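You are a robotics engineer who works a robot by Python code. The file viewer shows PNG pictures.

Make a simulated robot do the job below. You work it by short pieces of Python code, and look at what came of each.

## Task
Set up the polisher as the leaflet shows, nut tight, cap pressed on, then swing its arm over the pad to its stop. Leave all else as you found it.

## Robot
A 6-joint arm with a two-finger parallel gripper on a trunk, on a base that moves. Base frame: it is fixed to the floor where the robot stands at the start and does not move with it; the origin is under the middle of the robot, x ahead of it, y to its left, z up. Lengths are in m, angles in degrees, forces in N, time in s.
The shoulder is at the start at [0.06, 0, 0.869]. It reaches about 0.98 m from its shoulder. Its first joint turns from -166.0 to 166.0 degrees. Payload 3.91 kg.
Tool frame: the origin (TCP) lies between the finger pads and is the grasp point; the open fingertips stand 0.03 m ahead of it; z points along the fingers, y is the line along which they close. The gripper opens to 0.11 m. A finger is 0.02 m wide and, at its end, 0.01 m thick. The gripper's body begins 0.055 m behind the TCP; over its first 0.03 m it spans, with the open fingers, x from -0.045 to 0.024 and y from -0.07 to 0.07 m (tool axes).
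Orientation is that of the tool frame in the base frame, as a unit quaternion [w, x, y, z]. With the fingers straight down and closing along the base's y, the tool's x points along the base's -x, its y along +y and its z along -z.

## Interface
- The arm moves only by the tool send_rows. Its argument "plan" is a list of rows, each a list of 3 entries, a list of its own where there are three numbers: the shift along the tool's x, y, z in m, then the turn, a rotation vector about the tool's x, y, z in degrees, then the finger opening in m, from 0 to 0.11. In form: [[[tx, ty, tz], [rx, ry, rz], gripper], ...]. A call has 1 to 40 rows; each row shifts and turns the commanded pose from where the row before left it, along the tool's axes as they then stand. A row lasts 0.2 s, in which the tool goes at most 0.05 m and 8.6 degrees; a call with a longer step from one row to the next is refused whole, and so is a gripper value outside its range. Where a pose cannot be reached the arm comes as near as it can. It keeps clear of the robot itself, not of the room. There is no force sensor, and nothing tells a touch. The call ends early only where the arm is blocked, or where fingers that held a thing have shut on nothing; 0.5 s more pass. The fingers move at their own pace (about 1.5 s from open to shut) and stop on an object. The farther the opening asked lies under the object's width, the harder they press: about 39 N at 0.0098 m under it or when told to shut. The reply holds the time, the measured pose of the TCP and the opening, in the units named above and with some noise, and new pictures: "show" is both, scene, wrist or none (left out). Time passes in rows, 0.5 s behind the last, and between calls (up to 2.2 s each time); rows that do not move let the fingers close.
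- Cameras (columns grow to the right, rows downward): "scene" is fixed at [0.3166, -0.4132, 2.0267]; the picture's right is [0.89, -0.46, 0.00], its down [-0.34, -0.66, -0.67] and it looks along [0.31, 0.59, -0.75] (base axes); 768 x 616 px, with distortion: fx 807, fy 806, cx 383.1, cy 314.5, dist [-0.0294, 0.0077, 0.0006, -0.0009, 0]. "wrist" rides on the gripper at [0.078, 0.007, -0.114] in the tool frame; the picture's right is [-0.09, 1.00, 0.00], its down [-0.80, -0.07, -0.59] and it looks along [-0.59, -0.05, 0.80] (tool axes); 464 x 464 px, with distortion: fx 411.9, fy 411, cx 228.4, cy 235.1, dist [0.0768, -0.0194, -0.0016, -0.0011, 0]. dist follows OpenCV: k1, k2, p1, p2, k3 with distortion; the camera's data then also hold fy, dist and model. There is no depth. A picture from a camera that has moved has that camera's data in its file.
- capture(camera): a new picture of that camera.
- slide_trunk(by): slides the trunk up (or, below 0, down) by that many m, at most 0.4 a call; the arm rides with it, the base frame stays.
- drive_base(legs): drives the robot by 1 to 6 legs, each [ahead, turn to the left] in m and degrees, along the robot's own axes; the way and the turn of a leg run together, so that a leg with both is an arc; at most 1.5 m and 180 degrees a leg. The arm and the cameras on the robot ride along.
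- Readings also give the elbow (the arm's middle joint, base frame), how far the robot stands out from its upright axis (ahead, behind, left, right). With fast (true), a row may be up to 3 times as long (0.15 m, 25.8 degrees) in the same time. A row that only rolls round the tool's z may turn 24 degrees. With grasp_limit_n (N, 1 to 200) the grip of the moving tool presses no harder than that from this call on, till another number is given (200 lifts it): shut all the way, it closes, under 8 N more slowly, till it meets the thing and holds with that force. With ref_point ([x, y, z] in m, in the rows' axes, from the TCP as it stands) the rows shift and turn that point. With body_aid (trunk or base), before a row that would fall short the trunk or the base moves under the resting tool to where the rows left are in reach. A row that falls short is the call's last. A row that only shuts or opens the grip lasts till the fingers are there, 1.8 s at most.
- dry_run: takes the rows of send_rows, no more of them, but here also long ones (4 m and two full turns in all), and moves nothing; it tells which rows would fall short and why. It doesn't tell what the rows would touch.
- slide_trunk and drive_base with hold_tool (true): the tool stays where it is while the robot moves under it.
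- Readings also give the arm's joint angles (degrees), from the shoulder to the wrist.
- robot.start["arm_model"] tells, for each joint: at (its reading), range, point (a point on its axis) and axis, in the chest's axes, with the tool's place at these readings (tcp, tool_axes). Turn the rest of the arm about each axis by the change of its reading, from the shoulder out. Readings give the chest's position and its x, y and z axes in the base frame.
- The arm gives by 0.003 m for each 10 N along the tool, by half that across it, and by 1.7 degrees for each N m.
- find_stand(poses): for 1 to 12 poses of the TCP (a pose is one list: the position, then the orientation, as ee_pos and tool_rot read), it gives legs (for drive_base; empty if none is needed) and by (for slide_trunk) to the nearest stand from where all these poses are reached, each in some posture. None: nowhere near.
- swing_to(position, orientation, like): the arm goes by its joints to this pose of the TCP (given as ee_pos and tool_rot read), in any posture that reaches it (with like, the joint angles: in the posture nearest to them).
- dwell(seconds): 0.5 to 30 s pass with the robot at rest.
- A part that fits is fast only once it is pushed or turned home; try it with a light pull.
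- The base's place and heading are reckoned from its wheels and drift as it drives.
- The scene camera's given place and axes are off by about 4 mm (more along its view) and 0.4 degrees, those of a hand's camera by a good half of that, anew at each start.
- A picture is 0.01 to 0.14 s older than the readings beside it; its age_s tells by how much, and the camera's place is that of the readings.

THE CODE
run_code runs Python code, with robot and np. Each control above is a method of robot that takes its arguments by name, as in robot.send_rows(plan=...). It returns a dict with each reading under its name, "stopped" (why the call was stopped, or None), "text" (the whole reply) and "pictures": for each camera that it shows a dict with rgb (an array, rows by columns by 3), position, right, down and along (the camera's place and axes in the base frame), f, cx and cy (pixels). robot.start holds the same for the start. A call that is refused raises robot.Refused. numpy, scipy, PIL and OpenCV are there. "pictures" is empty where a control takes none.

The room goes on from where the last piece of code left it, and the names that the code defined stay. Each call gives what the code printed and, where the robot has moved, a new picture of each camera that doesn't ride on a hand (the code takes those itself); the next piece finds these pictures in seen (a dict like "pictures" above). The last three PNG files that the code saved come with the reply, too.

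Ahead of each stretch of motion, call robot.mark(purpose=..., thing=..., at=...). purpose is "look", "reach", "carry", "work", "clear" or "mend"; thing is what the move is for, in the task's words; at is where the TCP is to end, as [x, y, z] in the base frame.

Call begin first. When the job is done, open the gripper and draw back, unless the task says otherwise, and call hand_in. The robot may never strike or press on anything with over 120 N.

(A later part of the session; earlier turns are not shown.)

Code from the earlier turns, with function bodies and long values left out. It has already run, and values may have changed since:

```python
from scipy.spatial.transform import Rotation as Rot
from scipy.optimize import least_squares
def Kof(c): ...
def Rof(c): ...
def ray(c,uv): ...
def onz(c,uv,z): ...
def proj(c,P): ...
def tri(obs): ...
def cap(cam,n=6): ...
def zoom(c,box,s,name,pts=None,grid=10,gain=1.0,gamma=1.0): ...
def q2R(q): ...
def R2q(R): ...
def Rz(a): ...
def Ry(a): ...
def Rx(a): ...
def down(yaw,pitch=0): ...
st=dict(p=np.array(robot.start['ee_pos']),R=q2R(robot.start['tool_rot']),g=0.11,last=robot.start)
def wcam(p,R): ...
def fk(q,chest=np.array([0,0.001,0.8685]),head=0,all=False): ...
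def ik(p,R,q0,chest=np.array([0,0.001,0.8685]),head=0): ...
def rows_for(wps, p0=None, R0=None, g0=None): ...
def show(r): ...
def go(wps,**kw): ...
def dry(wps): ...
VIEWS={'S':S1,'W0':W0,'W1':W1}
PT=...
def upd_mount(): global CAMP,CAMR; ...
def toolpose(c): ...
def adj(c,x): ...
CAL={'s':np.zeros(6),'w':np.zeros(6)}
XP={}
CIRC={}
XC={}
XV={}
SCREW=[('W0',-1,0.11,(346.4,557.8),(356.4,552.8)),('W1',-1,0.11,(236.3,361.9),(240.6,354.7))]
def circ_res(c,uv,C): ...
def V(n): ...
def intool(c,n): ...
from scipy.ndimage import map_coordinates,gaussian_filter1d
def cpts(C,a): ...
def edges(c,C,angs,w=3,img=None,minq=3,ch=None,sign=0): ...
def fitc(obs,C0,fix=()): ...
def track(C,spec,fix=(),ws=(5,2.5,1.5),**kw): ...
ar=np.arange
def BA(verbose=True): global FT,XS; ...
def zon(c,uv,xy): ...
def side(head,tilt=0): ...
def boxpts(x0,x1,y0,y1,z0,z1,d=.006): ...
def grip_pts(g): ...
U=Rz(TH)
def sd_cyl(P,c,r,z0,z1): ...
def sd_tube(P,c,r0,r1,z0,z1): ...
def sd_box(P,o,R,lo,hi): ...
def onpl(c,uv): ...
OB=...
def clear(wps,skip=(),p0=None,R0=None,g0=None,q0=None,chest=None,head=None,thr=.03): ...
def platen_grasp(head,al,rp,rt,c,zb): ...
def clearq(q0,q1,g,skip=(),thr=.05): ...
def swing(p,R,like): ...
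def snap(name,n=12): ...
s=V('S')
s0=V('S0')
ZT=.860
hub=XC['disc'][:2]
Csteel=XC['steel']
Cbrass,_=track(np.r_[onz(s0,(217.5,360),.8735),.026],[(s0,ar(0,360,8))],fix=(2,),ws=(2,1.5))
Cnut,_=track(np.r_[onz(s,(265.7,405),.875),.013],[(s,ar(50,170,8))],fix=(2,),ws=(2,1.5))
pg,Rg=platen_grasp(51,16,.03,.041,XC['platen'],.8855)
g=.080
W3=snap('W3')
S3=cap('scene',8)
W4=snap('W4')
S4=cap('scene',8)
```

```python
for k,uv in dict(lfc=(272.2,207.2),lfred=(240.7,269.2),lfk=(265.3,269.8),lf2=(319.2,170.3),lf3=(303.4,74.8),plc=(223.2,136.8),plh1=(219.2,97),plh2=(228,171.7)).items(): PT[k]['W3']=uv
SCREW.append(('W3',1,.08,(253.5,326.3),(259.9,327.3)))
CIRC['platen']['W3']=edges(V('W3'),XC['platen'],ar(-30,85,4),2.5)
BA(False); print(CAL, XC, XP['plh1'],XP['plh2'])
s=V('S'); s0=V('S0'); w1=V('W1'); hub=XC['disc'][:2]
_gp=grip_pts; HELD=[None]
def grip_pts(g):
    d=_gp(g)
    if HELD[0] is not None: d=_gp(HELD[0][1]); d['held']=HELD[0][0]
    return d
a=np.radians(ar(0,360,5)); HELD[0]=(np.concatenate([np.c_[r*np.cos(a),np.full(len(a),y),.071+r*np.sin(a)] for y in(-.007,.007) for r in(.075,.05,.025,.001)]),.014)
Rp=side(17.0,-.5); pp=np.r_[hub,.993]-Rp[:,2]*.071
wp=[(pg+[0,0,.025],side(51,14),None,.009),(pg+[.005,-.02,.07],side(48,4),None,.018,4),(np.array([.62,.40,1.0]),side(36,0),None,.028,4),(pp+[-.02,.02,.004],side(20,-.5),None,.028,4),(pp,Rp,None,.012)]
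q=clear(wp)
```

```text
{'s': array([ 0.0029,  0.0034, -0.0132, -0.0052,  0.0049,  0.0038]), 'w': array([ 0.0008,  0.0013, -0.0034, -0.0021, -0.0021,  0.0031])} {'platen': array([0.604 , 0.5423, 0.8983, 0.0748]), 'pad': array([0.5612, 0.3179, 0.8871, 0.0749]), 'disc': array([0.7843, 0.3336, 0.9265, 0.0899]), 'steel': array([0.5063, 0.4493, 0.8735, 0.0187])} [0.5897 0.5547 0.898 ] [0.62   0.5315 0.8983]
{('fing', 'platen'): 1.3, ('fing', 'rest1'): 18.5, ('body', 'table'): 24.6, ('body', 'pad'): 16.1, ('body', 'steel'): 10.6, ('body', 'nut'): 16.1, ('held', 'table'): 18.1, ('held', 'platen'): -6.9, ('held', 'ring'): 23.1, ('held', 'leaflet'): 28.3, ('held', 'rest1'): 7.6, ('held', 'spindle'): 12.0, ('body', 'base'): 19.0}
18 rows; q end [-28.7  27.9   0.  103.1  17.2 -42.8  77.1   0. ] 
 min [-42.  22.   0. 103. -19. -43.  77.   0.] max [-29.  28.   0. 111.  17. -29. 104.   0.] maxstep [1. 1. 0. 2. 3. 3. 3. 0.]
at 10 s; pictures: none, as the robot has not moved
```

```python
del OB['platen']
robot.mark(purpose='carry',thing='platen',at=[float(pp[0]),float(pp[1]),.951])
r=go(wp)
W5=snap('W5',30); S5=cap('scene',30); del VIEWS['W5']
zoom(W5,(0,0,464,300),3,'a.png',grid=20); zoom(S5,(345,270,485,400),9,'b.png'); zoom(W5,(80,60,260,210),8,'c.png',gamma=.7)
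```

```text
t 15.0 pos [0.7166, 0.3132, 0.9917] err mm [ 0.2  0.3 -0.7] rot err [ 0.07  0.22 -0.03] gap 0.0139 q [-28.8, 27.8, 0.0, 103.0, 17.7, -42.5, 76.8] stopped None
W5 tool [0.7168 0.3134 0.9924] vs cmd mm [0.44 0.53 0.05] deg [0.05 0.12 0.04]
at 15 s; pictures: scene, a.png, b.png, c.png
```

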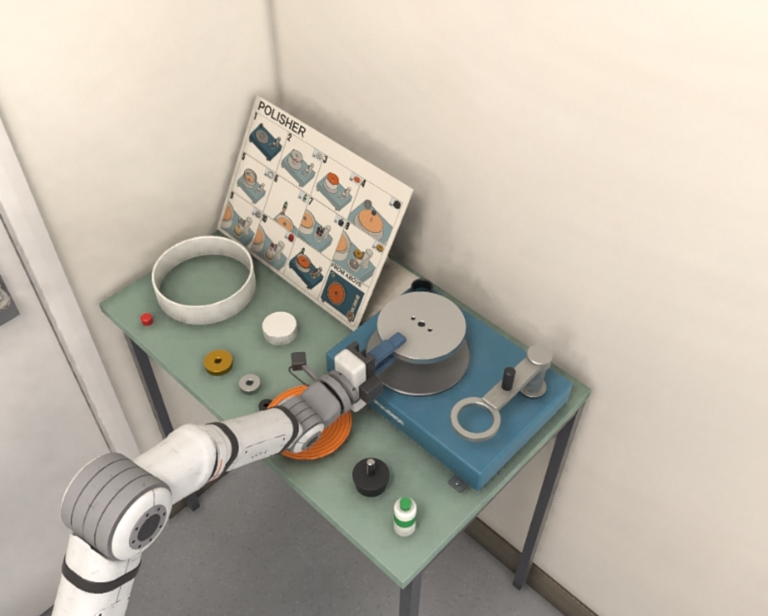

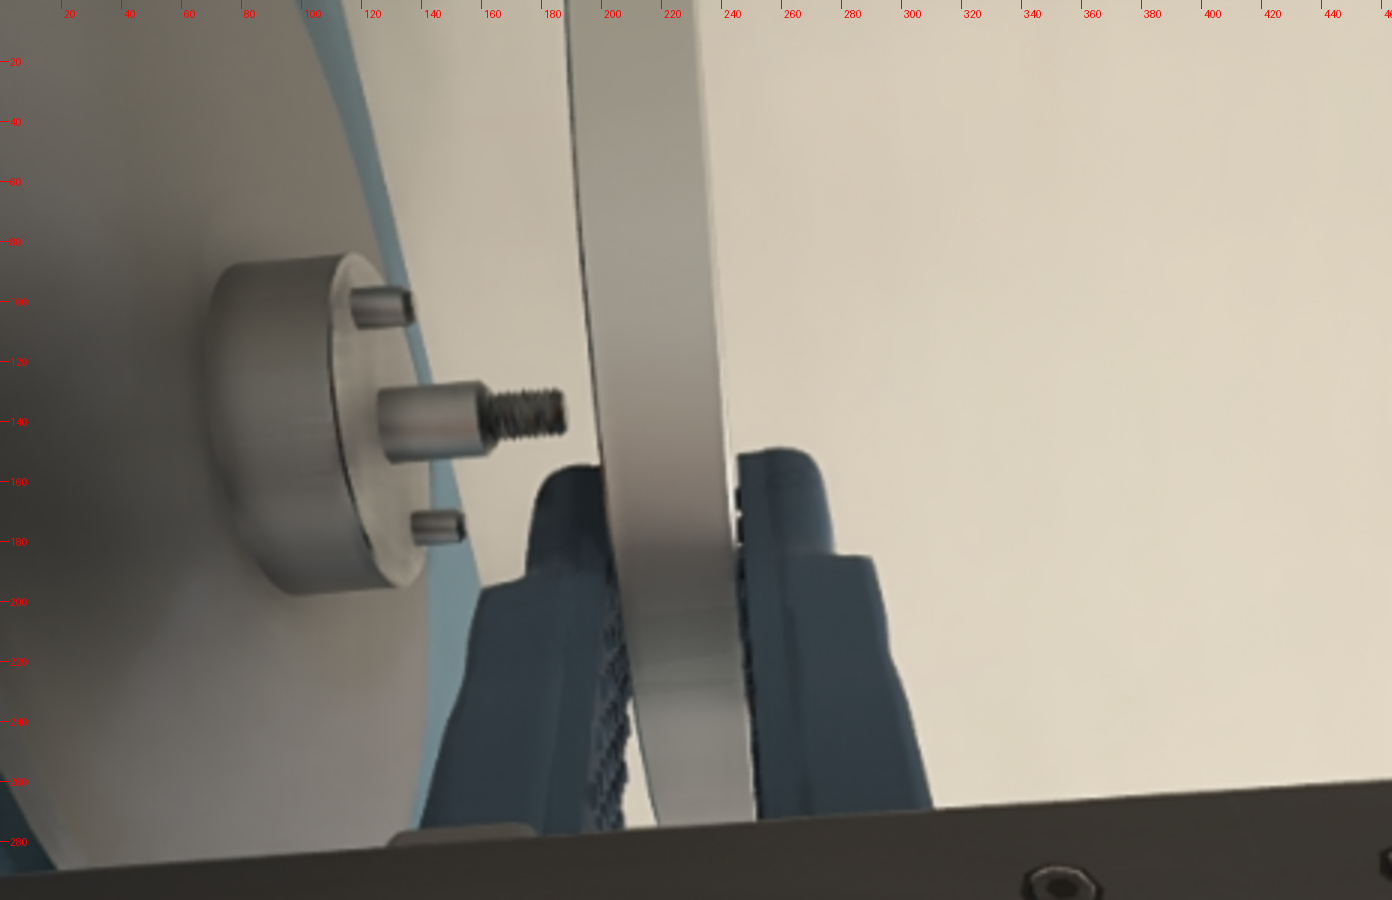

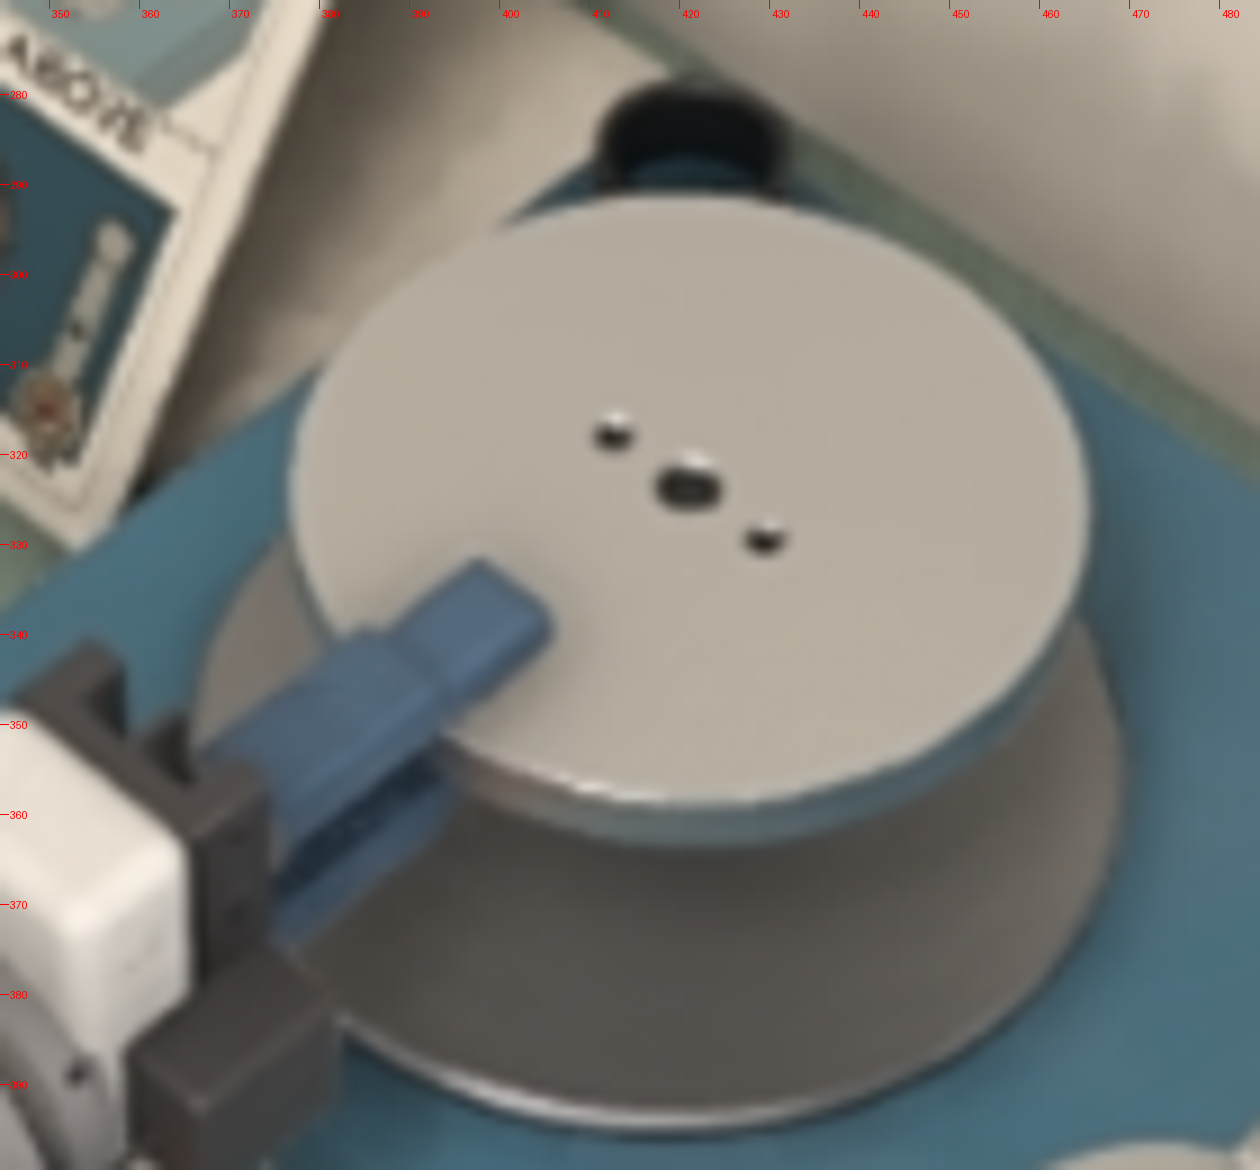

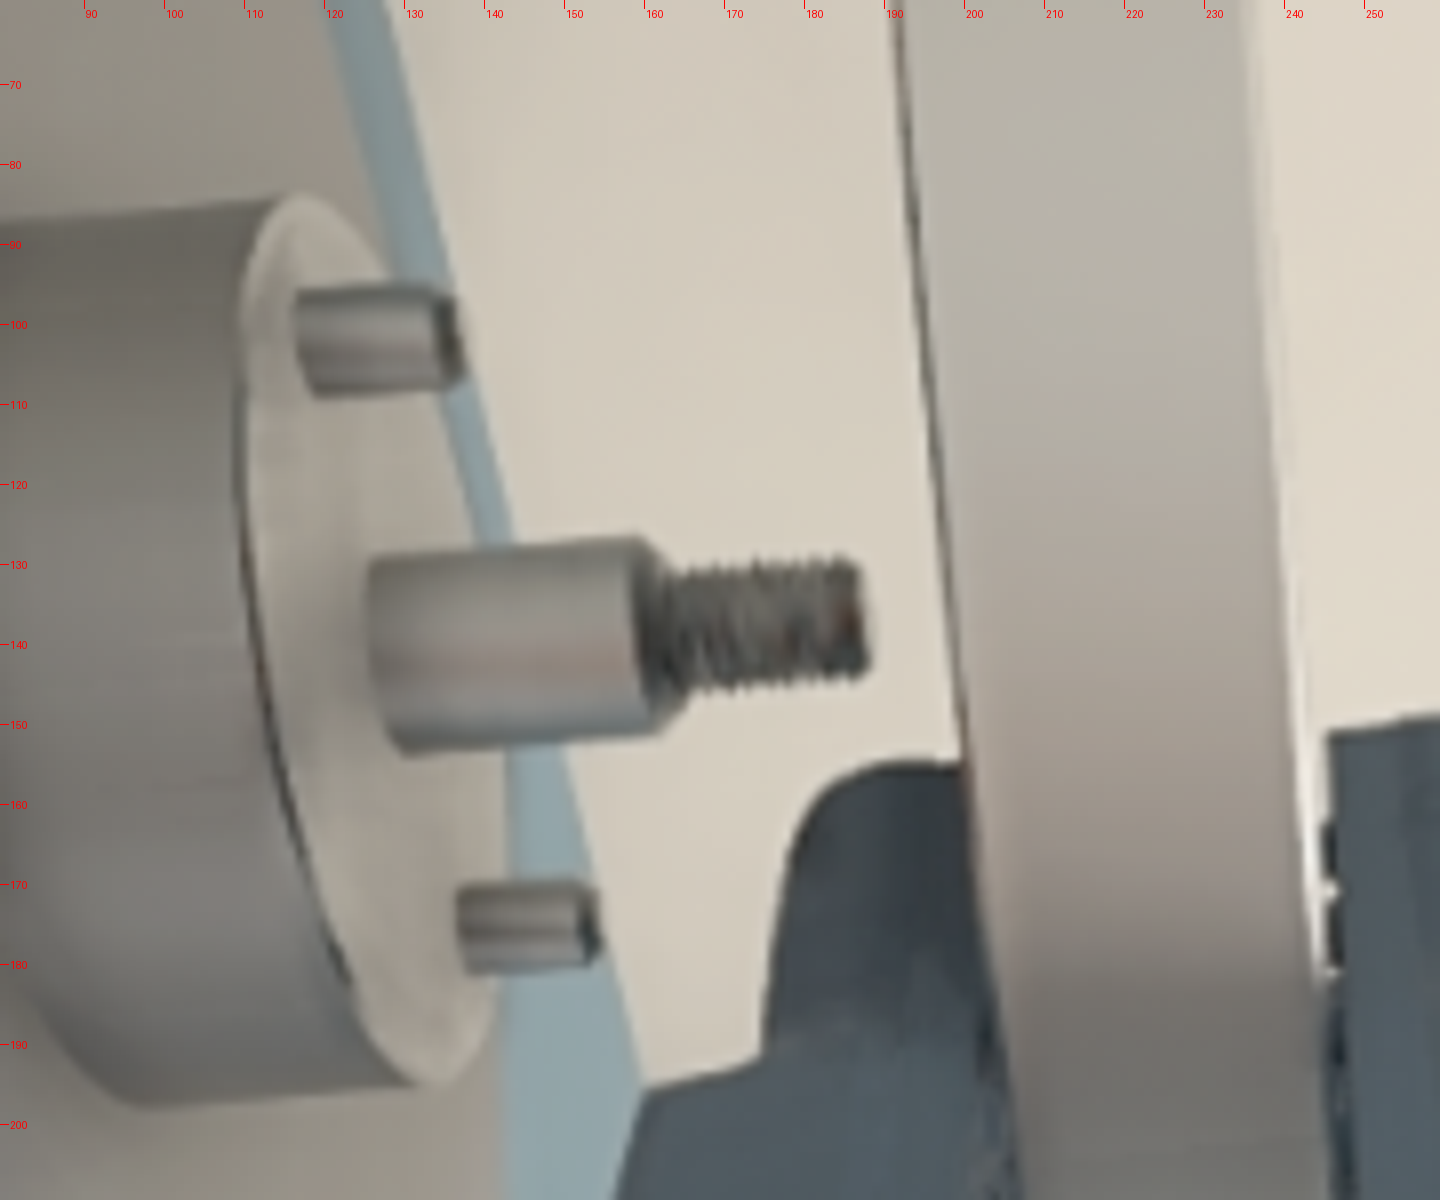

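```python
VIEWS['W5']=W5
PT['spbase']={'S':(417.7,345.4),'W1':(101.5,210.5),'W5':(128.6,141.5)}
PT['sptop']={'W1':(99.5,232.5),'W5':(187.5,136.7)}
CIRC['disc']['W5']=edges(V('W5'),XC['disc'],np.r_[ar(20,55,3),ar(-70,-25,3)],2.5); print(len(CIRC['disc']['W5']))
BA(False); print(XP['spbase'],XP['sptop'],XC['disc'],XV['W5'])
s=V('S'); w5=V('W5'); s5=adj(S5,CAL['s']); hub=XC['disc'][:2]
for uv in[(128.6,141.5),(160,139),(187.5,136.7)]: print(zon(w5,uv,hub))
def fp(x): 
    d=.019*np.array([np.cos(x[0]),np.sin(x[0]),0]); c=np.r_[XP['spbase'][:2],x[1]]
    return (proj(w5,[c-d,c+d])-[(126,102.2),(145,175.4)]).ravel()
rr=least_squares(fp,[-1.25,.95]); print('pin dir',np.degrees(rr.x[0]),rr.x[1],rr.fun)
def tilted(c,Rt,o):
    d=dict(c); M=Rt.T@Rof(c); d.update(position=Rt.T@(c['position']-o),right=M[:,0],down=M[:,1],along=M[:,2]); return d
def rowedge(c,rows,u0,w,sign=0,ch=None):
    out=[]; img=c['rgb'].astype(float)
    if ch is not None: img=(img@np.array(ch,float))[:,:,None]
    for v in rows:
        u=np.arange(u0(v)-w-2,u0(v)+w+2,.1); pr=np.array([map_coordinates(img[:,:,k],[np.full(len(u),v),u],order=1) for k in range(img.shape[2])])
        g=gaussian_filter1d(pr,5,axis=1,order=1,mode='nearest'); g=np.linalg.norm(g,axis=0) if sign==0 else sign*g.sum(0); out.append((u[20+np.argmax(g[20:-20])],v))
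    return np.array(out)
C,o=track(np.r_[hub,.999,.075],[(s5,np.r_[ar(-60,100,4),ar(125,165,4)])],fix=(2,),ws=(3,1.5))
eb=rowedge(w5,[5,20,40,60,80,100,120,140],lambda v:187.3+v*.075,2,-1); et=rowedge(w5,[5,20,40,60,80,100],lambda v:233.5+v*.065,2,1); print(eb,et)
def sil(c,Rt,o,z,r,rows,sg):
    a=np.radians(ar(0,360,.5)); P=o+np.c_[r*np.cos(a),r*np.sin(a),np.full(len(a),z)]@Rt.T; uv=proj(c,P); out=[]
    for v in rows:
        i=np.where((uv[:-1,1]-v)*(uv[1:,1]-v)<=0)[0]; u=uv[i,0]+(uv[i+1,0]-uv[i,0])*(v-uv[i,1])/(uv[i+1,1]-uv[i,1]); out.append(sg*np.max(sg*u))
    return np.array(out)
eb=np.r_[eb,rowedge(w5,[245,255,265],lambda v:212.5+(v-245)*.22,2.5)]
def fpl(x):
    Rt=Rot.from_rotvec([x[3],x[4],0]).as_matrix()
    return np.r_[circ_res(tilted(s5,Rt,x[:3]),o[0],[0,0,0,.0748])/.3, (sil(w5,Rt,x[:3],-.014,.0745,eb[:,1],-1)-eb[:,0])/.7,(sil(w5,Rt,x[:3],0,.0745,et[:,1],1)-et[:,0])/1.5]
rr=least_squares(fpl,np.r_[C[:3],0,0],x_scale=1e-3); print(rr.x[:3],np.degrees(rr.x[3:]),rr.fun[-17:],np.sqrt(np.diag(np.linalg.inv(rr.jac.T@rr.jac))))
def cent(c,uv,r,dark=True):
    g=c['rgb'].astype(float).mean(2); u,v=uv
    for i in range(3):
        Y,X=np.mgrid[int(v)-r-1:int(v)+r+3,int(u)-r-1:int(u)+r+3]; m=np.hypot(X-u,Y-v)<=r; G=g[Y,X]; bg=np.median(G[~m]); w=np.clip((bg-G if dark else G-bg)-8,0,None)*m; u=(w*X).sum()/w.sum(); v=(w*Y).sum()/w.sum()
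    return u,v
h=[onz(s5,cent(s5,u,r_),rr.x[2]) for u,r_ in[((412.7,318),4),((421,324),5),((429.4,329.5),4)]]; print(h,np.degrees(np.arctan2(*(h[2]-h[0])[[1,0]])))
```

```text
25
[0.7844 0.3339 0.9445] [0.7841 0.3339 0.9733] [0.7849 0.3338 0.9265 0.09  ] [-0.0001  0.0002  0.     -0.0003 -0.0002 -0.0001]
[0.7849 0.3339 0.9445]
[0.7849 0.3339 0.9598]
[0.7849 0.3339 0.9732]
pin dir -70.98653733143843 0.9482467742770868 [ 0.0523  0.0507 -0.054   0.0059]
[0.7891 0.3341 0.999  0.0751] rms 0.18 [50]
[[187.475   5.   ]
 [188.4    20.   ]
 [189.4    40.   ]
 [190.6    60.   ]
 [192.2    80.   ]
 [194.    100.   ]
 [195.9   120.   ]
 [197.7   140.   ]] [[232.425   5.   ]
 [233.2    20.   ]
 [235.4    40.   ]
 [236.6    60.   ]
 [236.7    80.   ]
 [238.    100.   ]]
[0.789  0.3337 0.9995] [ 0.0975 -0.1171] [ 0.1444 -0.211  -0.0165  0.2031  0.116  -0.0177 -0.0676  0.2505 -0.406  -0.3503  0.0264  0.0892  0.3102 -0.1743  0.0071  0.9219  1.0371] [0.0002 0.0002 0.0002 0.0021 0.0025]
[array([0.782 , 0.3509, 0.9995]), array([0.7883, 0.3334, 0.9995]), array([0.7945, 0.3154, 0.9995])] -70.67110633609221
at 15 s; pictures: none, as the robot has not moved
```

```python
def about(c,ang,shift):
    c=np.array(c,float); M=Rz(ang); return c+M@(st['p']-c)+shift, M@st['R']
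p1,R1=about([.789,.3339,0],-.4,np.array([-.0044,0,-.006]))
r=go([(p1,R1,None,.004),(p1-[0,0,.018],None,None,.004)])
W6=snap('W6',12); S6=cap('scene',20); w6=V('W6'); del VIEWS['W6']; s6=adj(S6,CAL['s'])
zt=toolpose(W6)[0][2]+.0071
C,o=track(np.r_[hub,zt,.075],[(s6,np.r_[ar(-60,165,4)])],fix=(2,),ws=(3,1.5))
zoom(W6,(80,60,300,230),6,'a.png',gamma=.7); zoom(S6,(345,270,485,400),7,'b.png')
```

```text
t 16.9 pos [0.7116, 0.3131, 0.9682] err mm [-0.3 -0.3 -0.2] rot err [0.07 0.22 0.24] gap 0.0139 q [-29.1, 29.4, 0.0, 104.8, 17.1, -45.9, 78.0] stopped None
W6 tool [0.7105 0.3141 0.9683] vs cmd mm [-1.33  0.73 -0.05] deg [0.04 0.17 0.27]
[0.784  0.3346 0.9754 0.075 ] rms 0.12 [57]
at 17 s; pictures: scene, a.png, b.png
```

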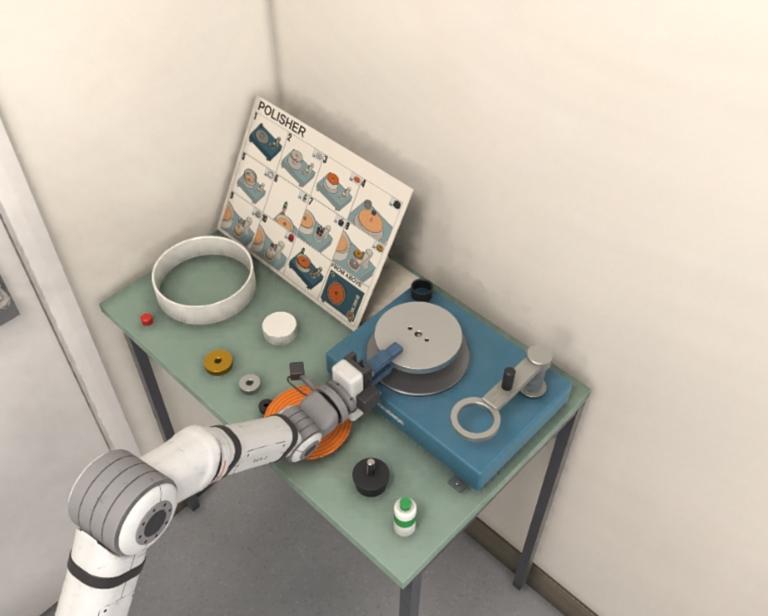

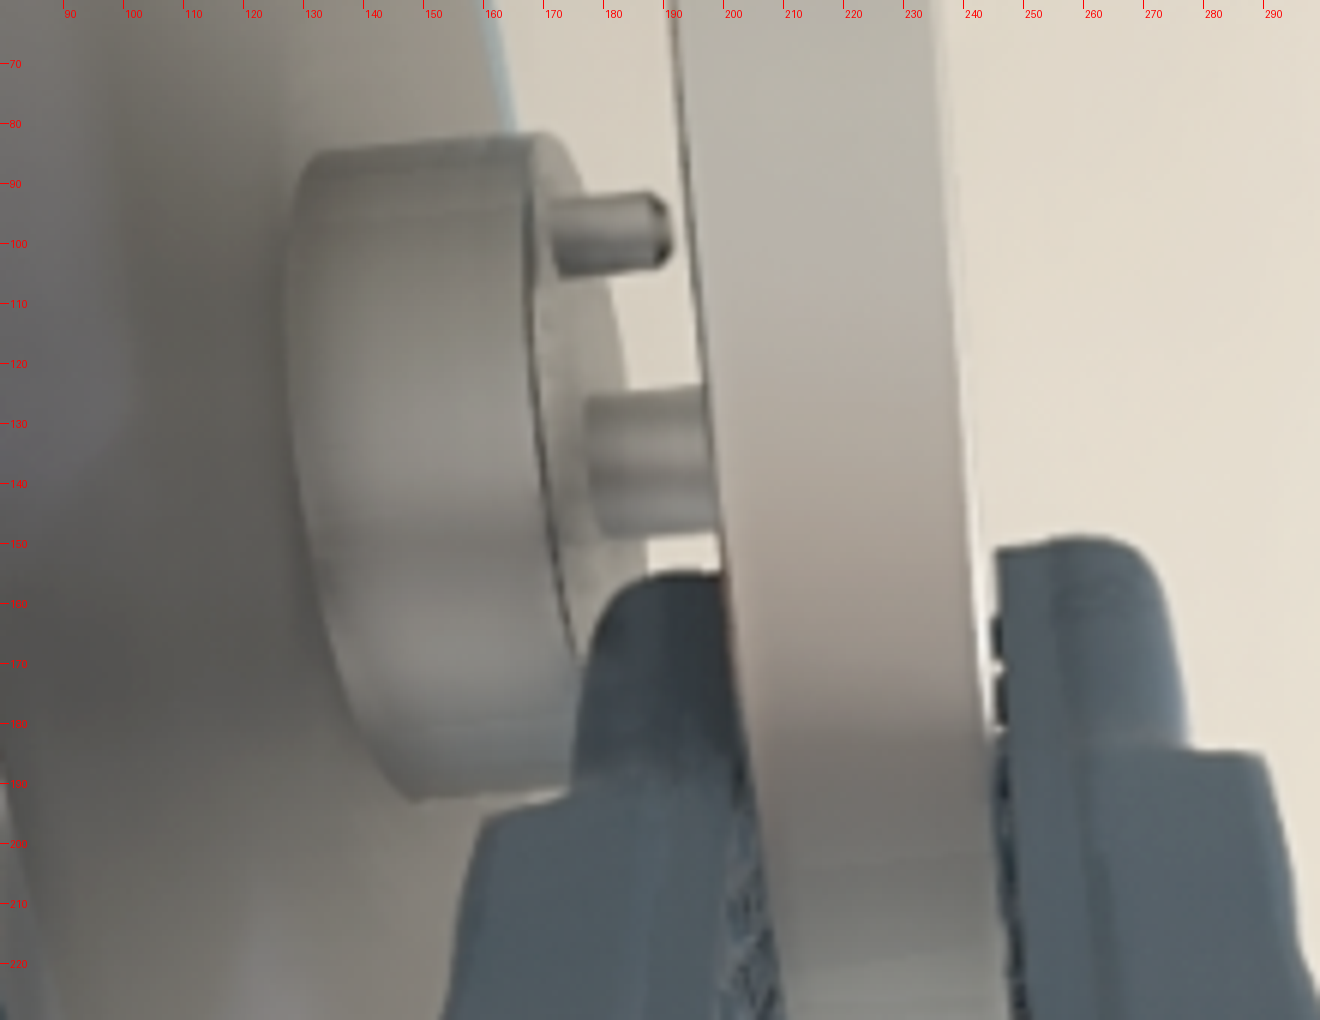

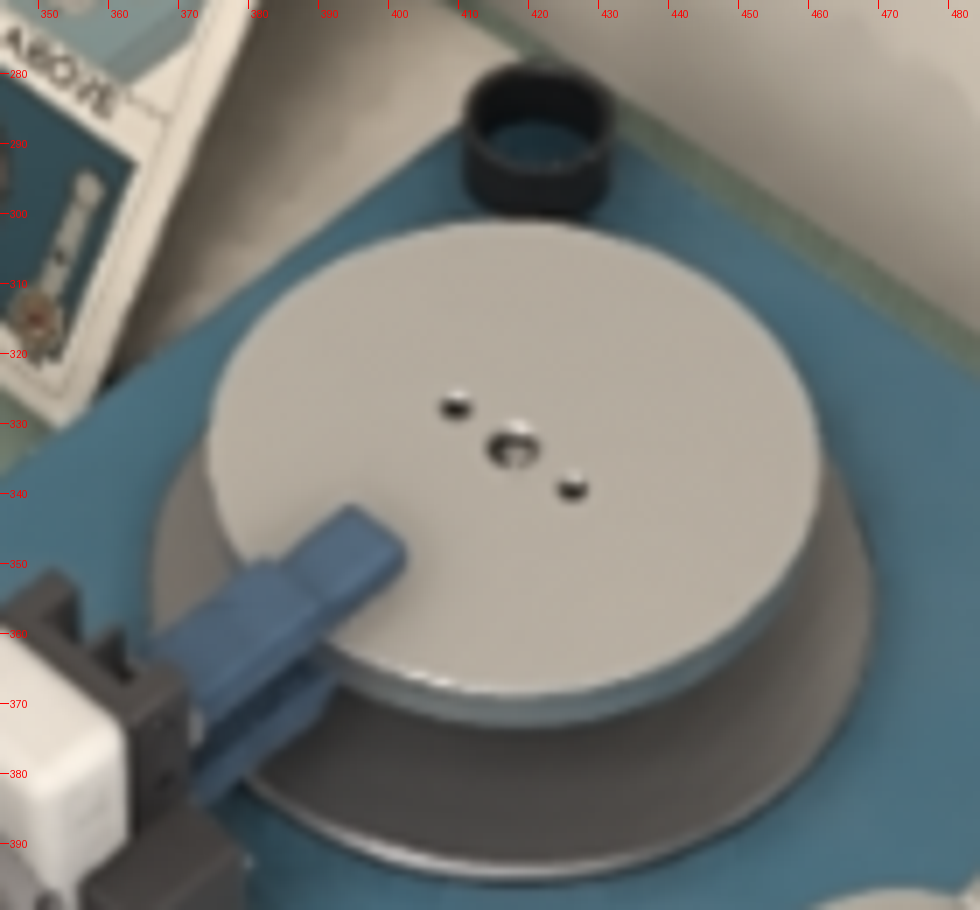

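```python
p=st['p']
r=go([(p+[.0007,-.0006,-.002],None,None,.003),(p+[.0007,-.0006,-.0172],None,None,.0025)])
W7=snap('W7',12); S7=cap('scene',20); w7=V('W7'); del VIEWS['W7']; s7=adj(S7,CAL['s'])
C,o=track(np.r_[hub,.9585,.075],[(s7,np.r_[ar(-60,165,4)])],fix=(2,),ws=(3,1.5))
zoom(W7,(120,40,320,290),5,'a.png',gamma=.7); zoom(S7,(345,270,485,400),7,'b.png')
```

```text
t 18.8 pos [0.7121, 0.3127, 0.9519] err mm [-0.5 -0.1  0.7] rot err [ 0.07  0.22 -0.21] gap 0.0139 q [-29.2, 31.1, 0.0, 105.1, 17.4, -47.9, 78.1] stopped None
W7 tool [0.7114 0.3133 0.9502] vs cmd mm [-1.19  0.5  -0.97] deg [ 0.15  0.14 -0.2 ]
[0.7856 0.334  0.9585 0.0751] rms 0.12 [57]
at 19 s; pictures: scene, a.png, b.png
```

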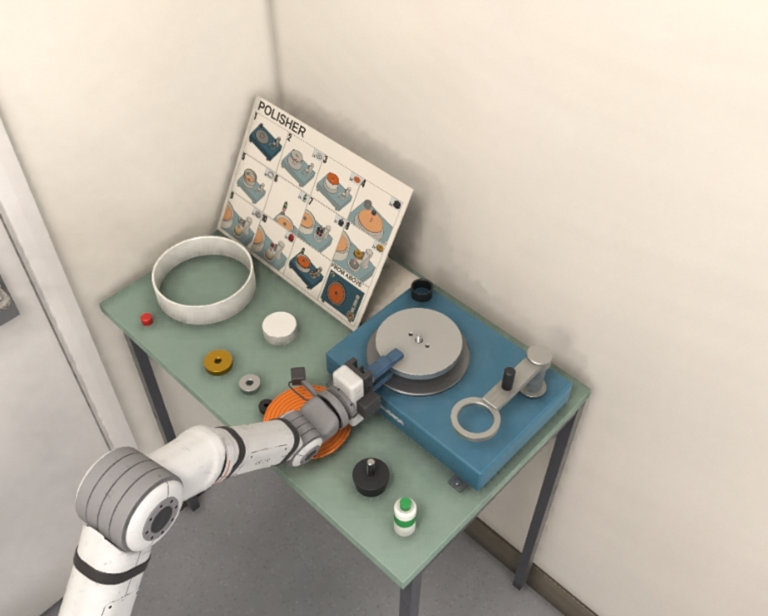

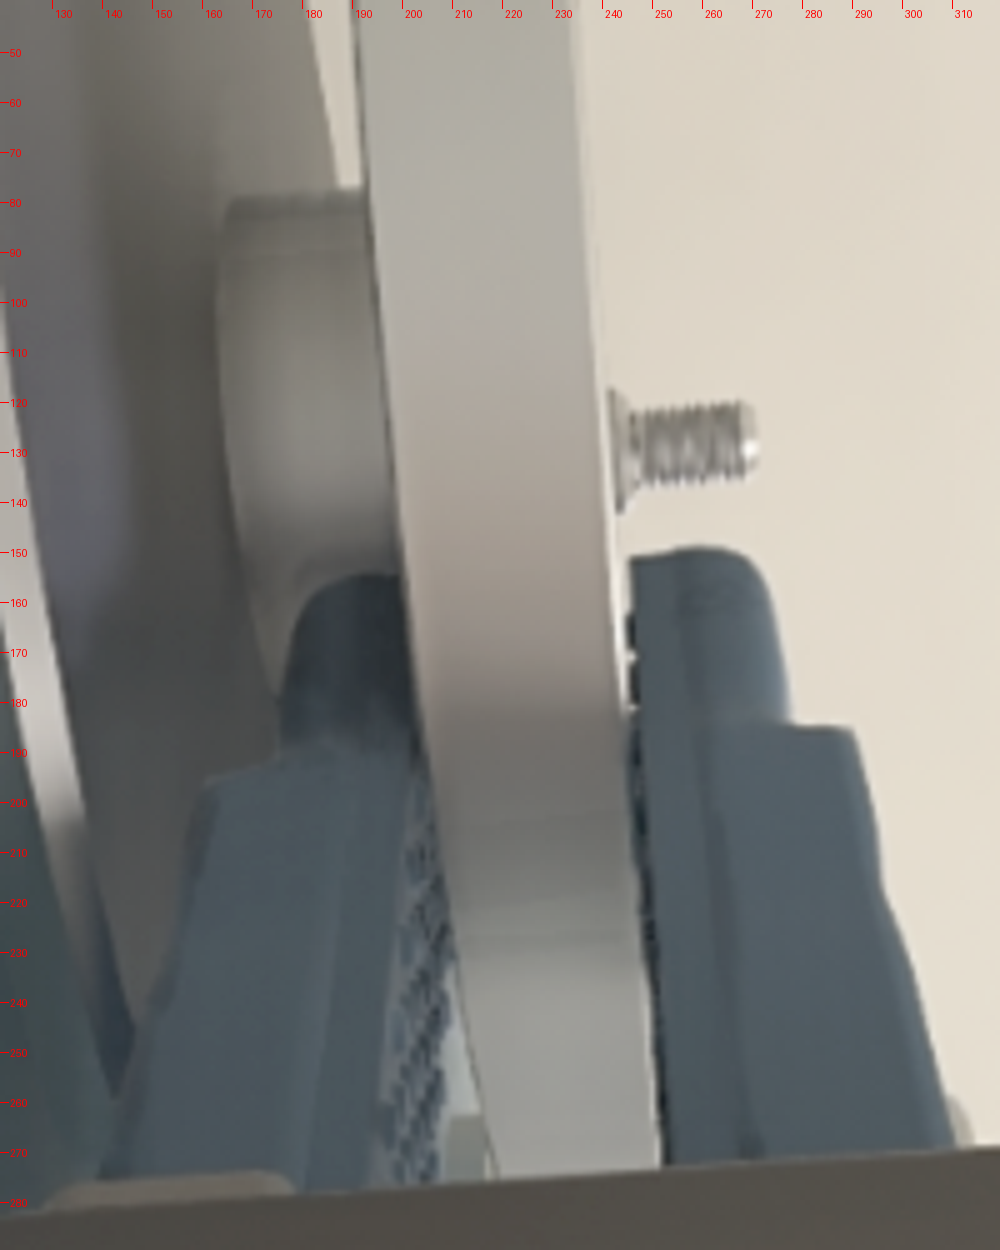

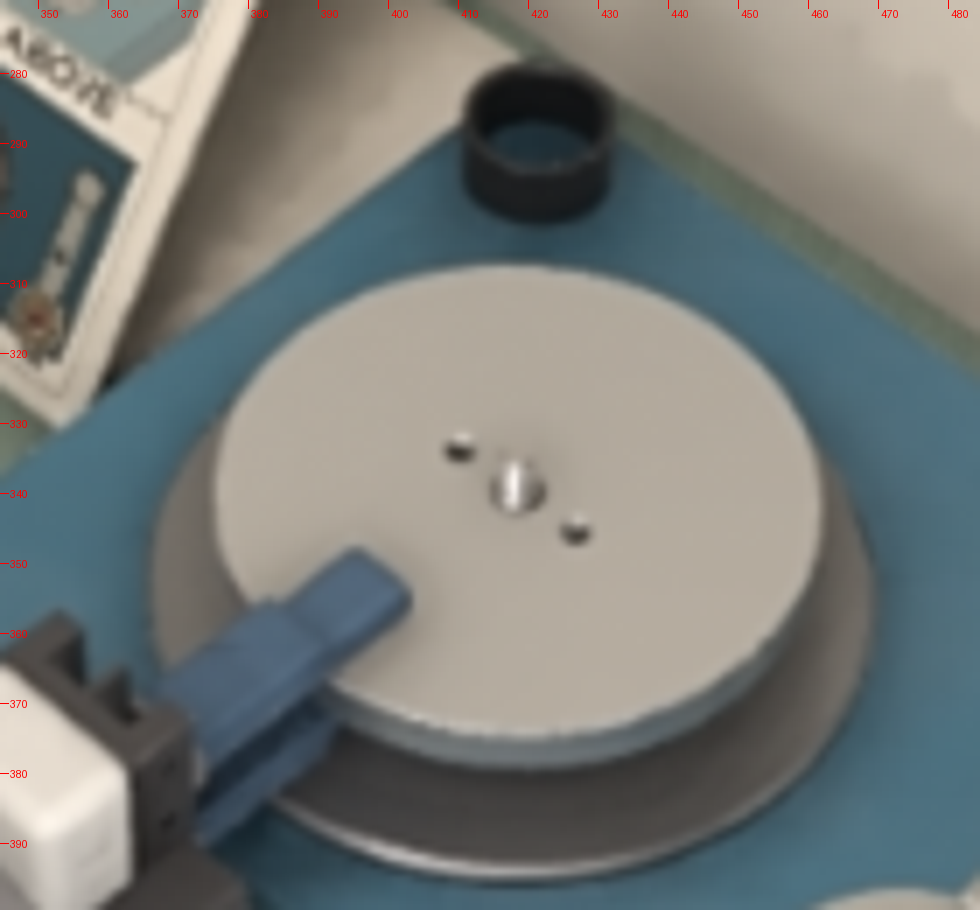

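```python
HELD[0]=None
OB['platen']=lambda P:sd_cyl(P,hub,.075,.944,.958)
pc=XC['pad']; Rq=side(2,1.0); pq=np.r_[pc[:2],.8855]-side(2)[:,2]*.089+[0,0,.0004]; print(pq)
p=st['p']+[0,0,.0005]; z=side(16.6)[:,2]
wp1=[(p,None,.018),(p,None,.018),(p,None,.018),(p,None,.018),(p-z*.055,None,.018,.011)]
wp2=[(p-z*.10+[0,0,.014],side(13),.024,.025),(np.array([.47,.312,.96]),side(3),.024,.035),(pq-Rq[:,2]*.034+[0,0,.04],Rq,.024,.025),(pq-Rq[:,2]*.03,Rq,.024,.015)]
q=clear(wp1+wp2,thr=.02); dry(wp1+wp2)
```

```text
[0.4727 0.3147 0.8859]
{('fing', 'base'): 6.1, ('fing', 'disc'): 0.3, ('fing', 'hub'): 19.1, ('fing', 'platen'): 1.1, ('body', 'base'): 14.6, ('body', 'pad'): 6.9, ('body', 'rest2'): 10.6, ('wrist', 'pad'): -5.5, ('wrist', 'rest2'): 13.0, ('fore', 'pad'): 10.5, ('fing', 'pad'): 15.3, ('fing', 'table'): 3.9}
21 rows; q end [-59.9  22.5   0.  137.1  59.7 -78.3  72.5   0. ] 
 min [-60.  13.   0. 105.  17. -78.  63.   0.] max [-29.  31.   0. 137.  62. -48.  79.   0.] maxstep [5. 3. 0. 3. 6. 3. 3. 0.]
21 every row is in reach
at 19 s; pictures: scene
```

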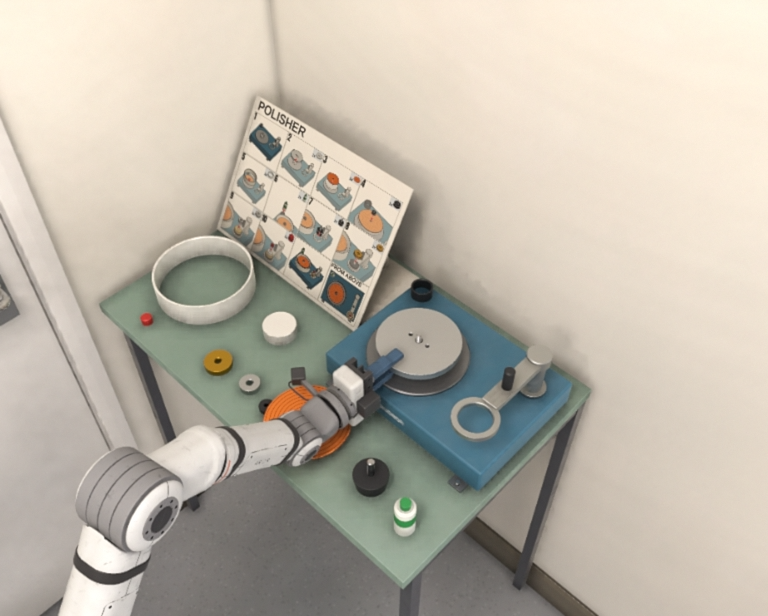

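```python
robot.mark(purpose='clear',thing='platen',at=[float(x) for x in p-z*.055])
r=go([(None,None,.018),(p-z*.004,None,.018),(p-z*.055,None,.018,.011)])
robot.mark(purpose='reach',thing='pad',at=[float(x) for x in pq])
Rq=side(2,0.5)
wp2=[(p-z*.10+[0,0,.014],side(13),None,.025),(np.array([.47,.312,.96]),side(3),None,.035),(pq-Rq[:,2]*.034+[0,0,.04],Rq,None,.025),(pq-Rq[:,2]*.03,Rq,None,.015)]
if not r['stopped']: r=go(wp2)
W8=snap('W8',12); S8=cap('scene',20); w8=V('W8'); s8=adj(S8,CAL['s'])
C,o=track(np.r_[hub,.958,.075],[(s8,np.r_[ar(0,360,4)])],fix=(2,),ws=(3,1.5))
C,o=track(XC['pad'],[(s8,np.r_[ar(-10,160,4)])],fix=(2,),ws=(3,1.5))
zoom(W8,(0,0,464,300),3,'a.png',grid=20,pts=proj(w8,cpts(XC['pad'],ar(0,360,10)))); zoom(S8,(345,270,485,400),7,'b.png')
```

```text
t 21.1 pos [0.6584, 0.2974, 0.9521] err mm [-1.5  0.3  0.4] rot err [ 0.07  0.22 -0.21] gap 0.0178 q [-30.8, 25.3, 0.0, 115.6, 18.2, -52.7, 78.7] stopped None
t 24.8 pos [0.4435, 0.3153, 0.887] err mm [0.8 1.7 0.8] rot err [ 0.01 -0.04 -0.17] gap 0.0178 q [-59.9, 23.1, 0.0, 136.4, 59.9, -78.9, 72.3] stopped None
W8 tool [0.4438 0.3155 0.8866] vs cmd mm [1.17 1.87 0.47] deg [-0.04 -0.1  -0.17]
[0.7842 0.3332 0.958  0.0751] rms 0.14 [90]
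[0.5614 0.3172 0.887  0.0754] rms 0.21 [43]
at 25 s; pictures: scene, a.png, b.png
```

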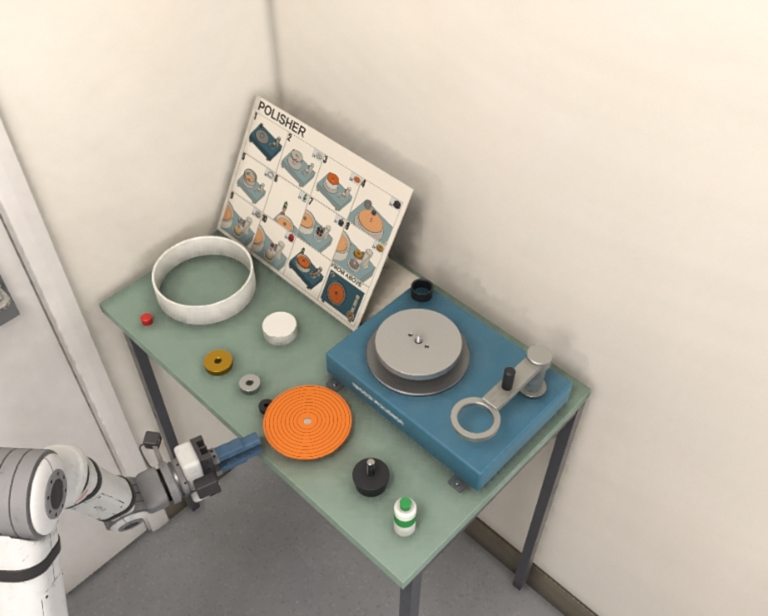

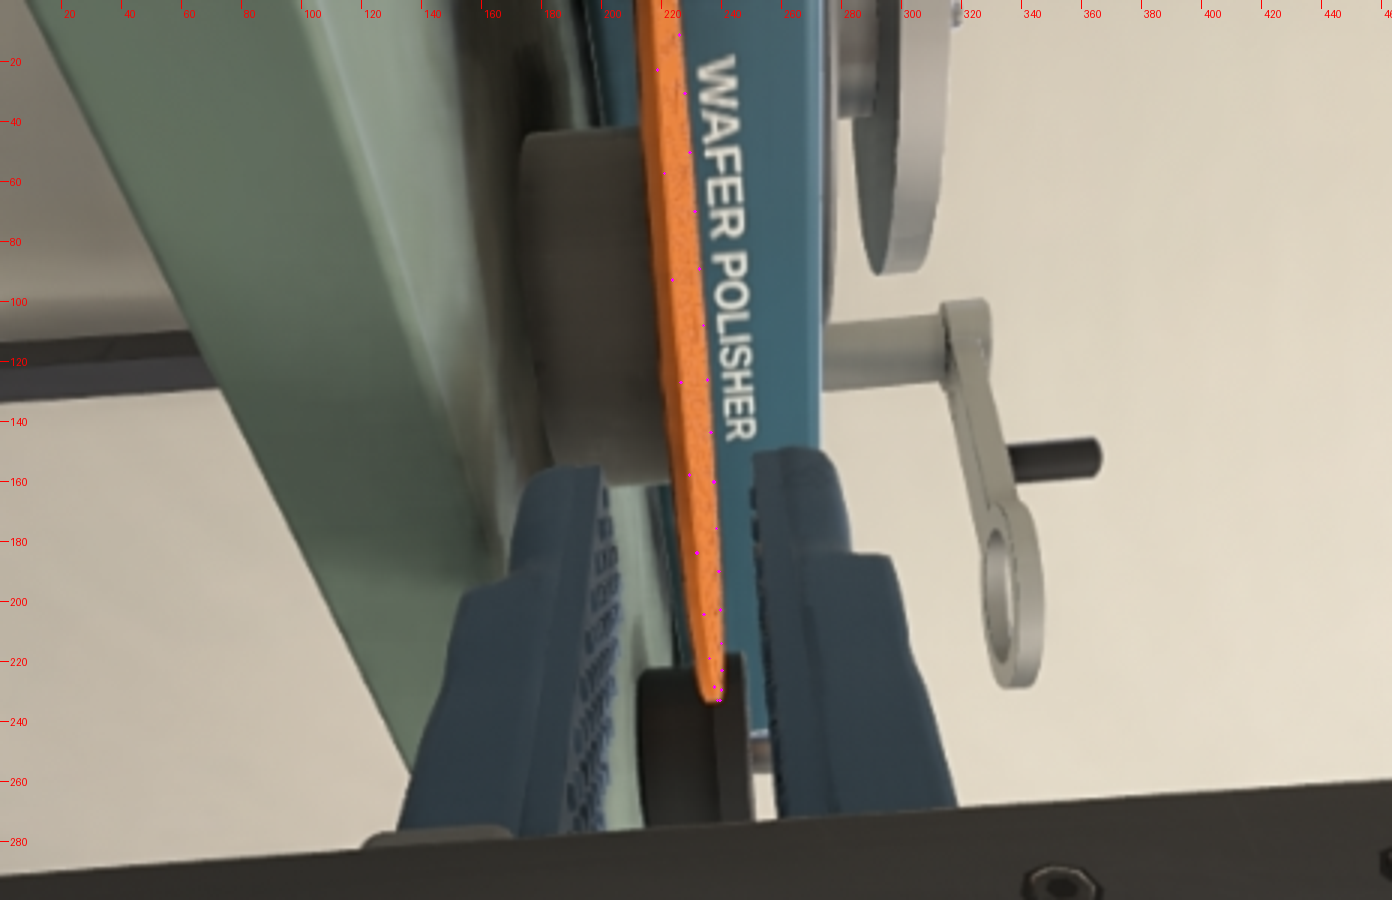

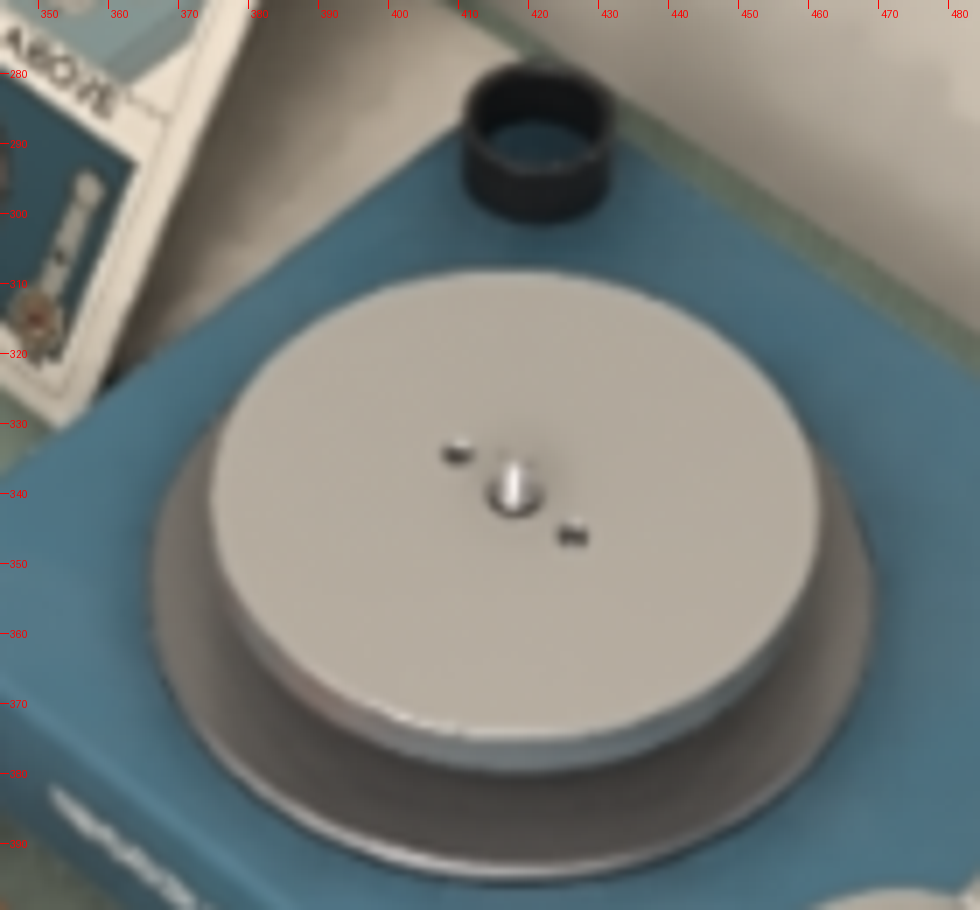

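```python
r=go([(pq+[-.0003,-.001,-.0002],Rq,None,.008),(None,None,None),(None,None,0.0)])
W9=snap('W9',12); w9=V('W9'); del VIEWS['W9']
zoom(W9,(100,0,360,300),4,'a.png',grid=20); zoom(W8,(260,0,380,240),6,'b.png')
a=np.radians(ar(0,360,5)); HELD[0]=(np.concatenate([np.c_[r_*np.cos(a),np.full(len(a),y),.089+r_*np.sin(a)] for y in(-.0015,.0015) for r_ in(.075,.05,.025,.001)]),.003)
OB.pop('pad')
Rp=side(8,0); pp=np.r_[hub,.988]-Rp[:,2]*.089
wp=[(pq+[0,0,.02],None,None,.01),(pq+[-.003,0,.07],side(2),None,.02),(pq+[.03,0,.105],side(3),None,.025),(pp+[-.025,0,.004],Rp,None,.035),(pp,Rp,None,.012)]
q=clear(wp)
```

```text
t 26.7 pos [0.4728, 0.3147, 0.8865] err mm [0.4 1.  0.8] rot err [ 0.01 -0.04 -0.17] gap 0.0024 q [-55.9, 24.4, 0.0, 133.7, 56.3, -76.9, 71.9] stopped None
W9 tool [0.4729 0.3147 0.886 ] vs cmd mm [0.54 1.02 0.34] deg [-0.04 -0.03 -0.26]
{('fing', 'table'): 12.0, ('fing', 'rest2'): 28.3, ('held', 'table'): 26.1, ('held', 'base'): 29.5, ('held', 'nut'): 10.1, ('held', 'rest2'): 2.6, ('held', 'spindle'): 12.5, ('fing', 'platen'): 13.2, ('held', 'platen'): 28.5, ('body', 'base'): 25.6}
16 rows; q end [-34.   27.8   0.  103.6  36.2 -47.6  63.7   0. ] 
 min [-56.  12.   0. 104.  36. -76.  58.   0.] max [-34.  28.   0. 134.  59. -48.  71.   0.] maxstep [4. 3. 0. 5. 4. 3. 2. 0.]
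at 27 s; pictures: scene, a.png, b.png
```

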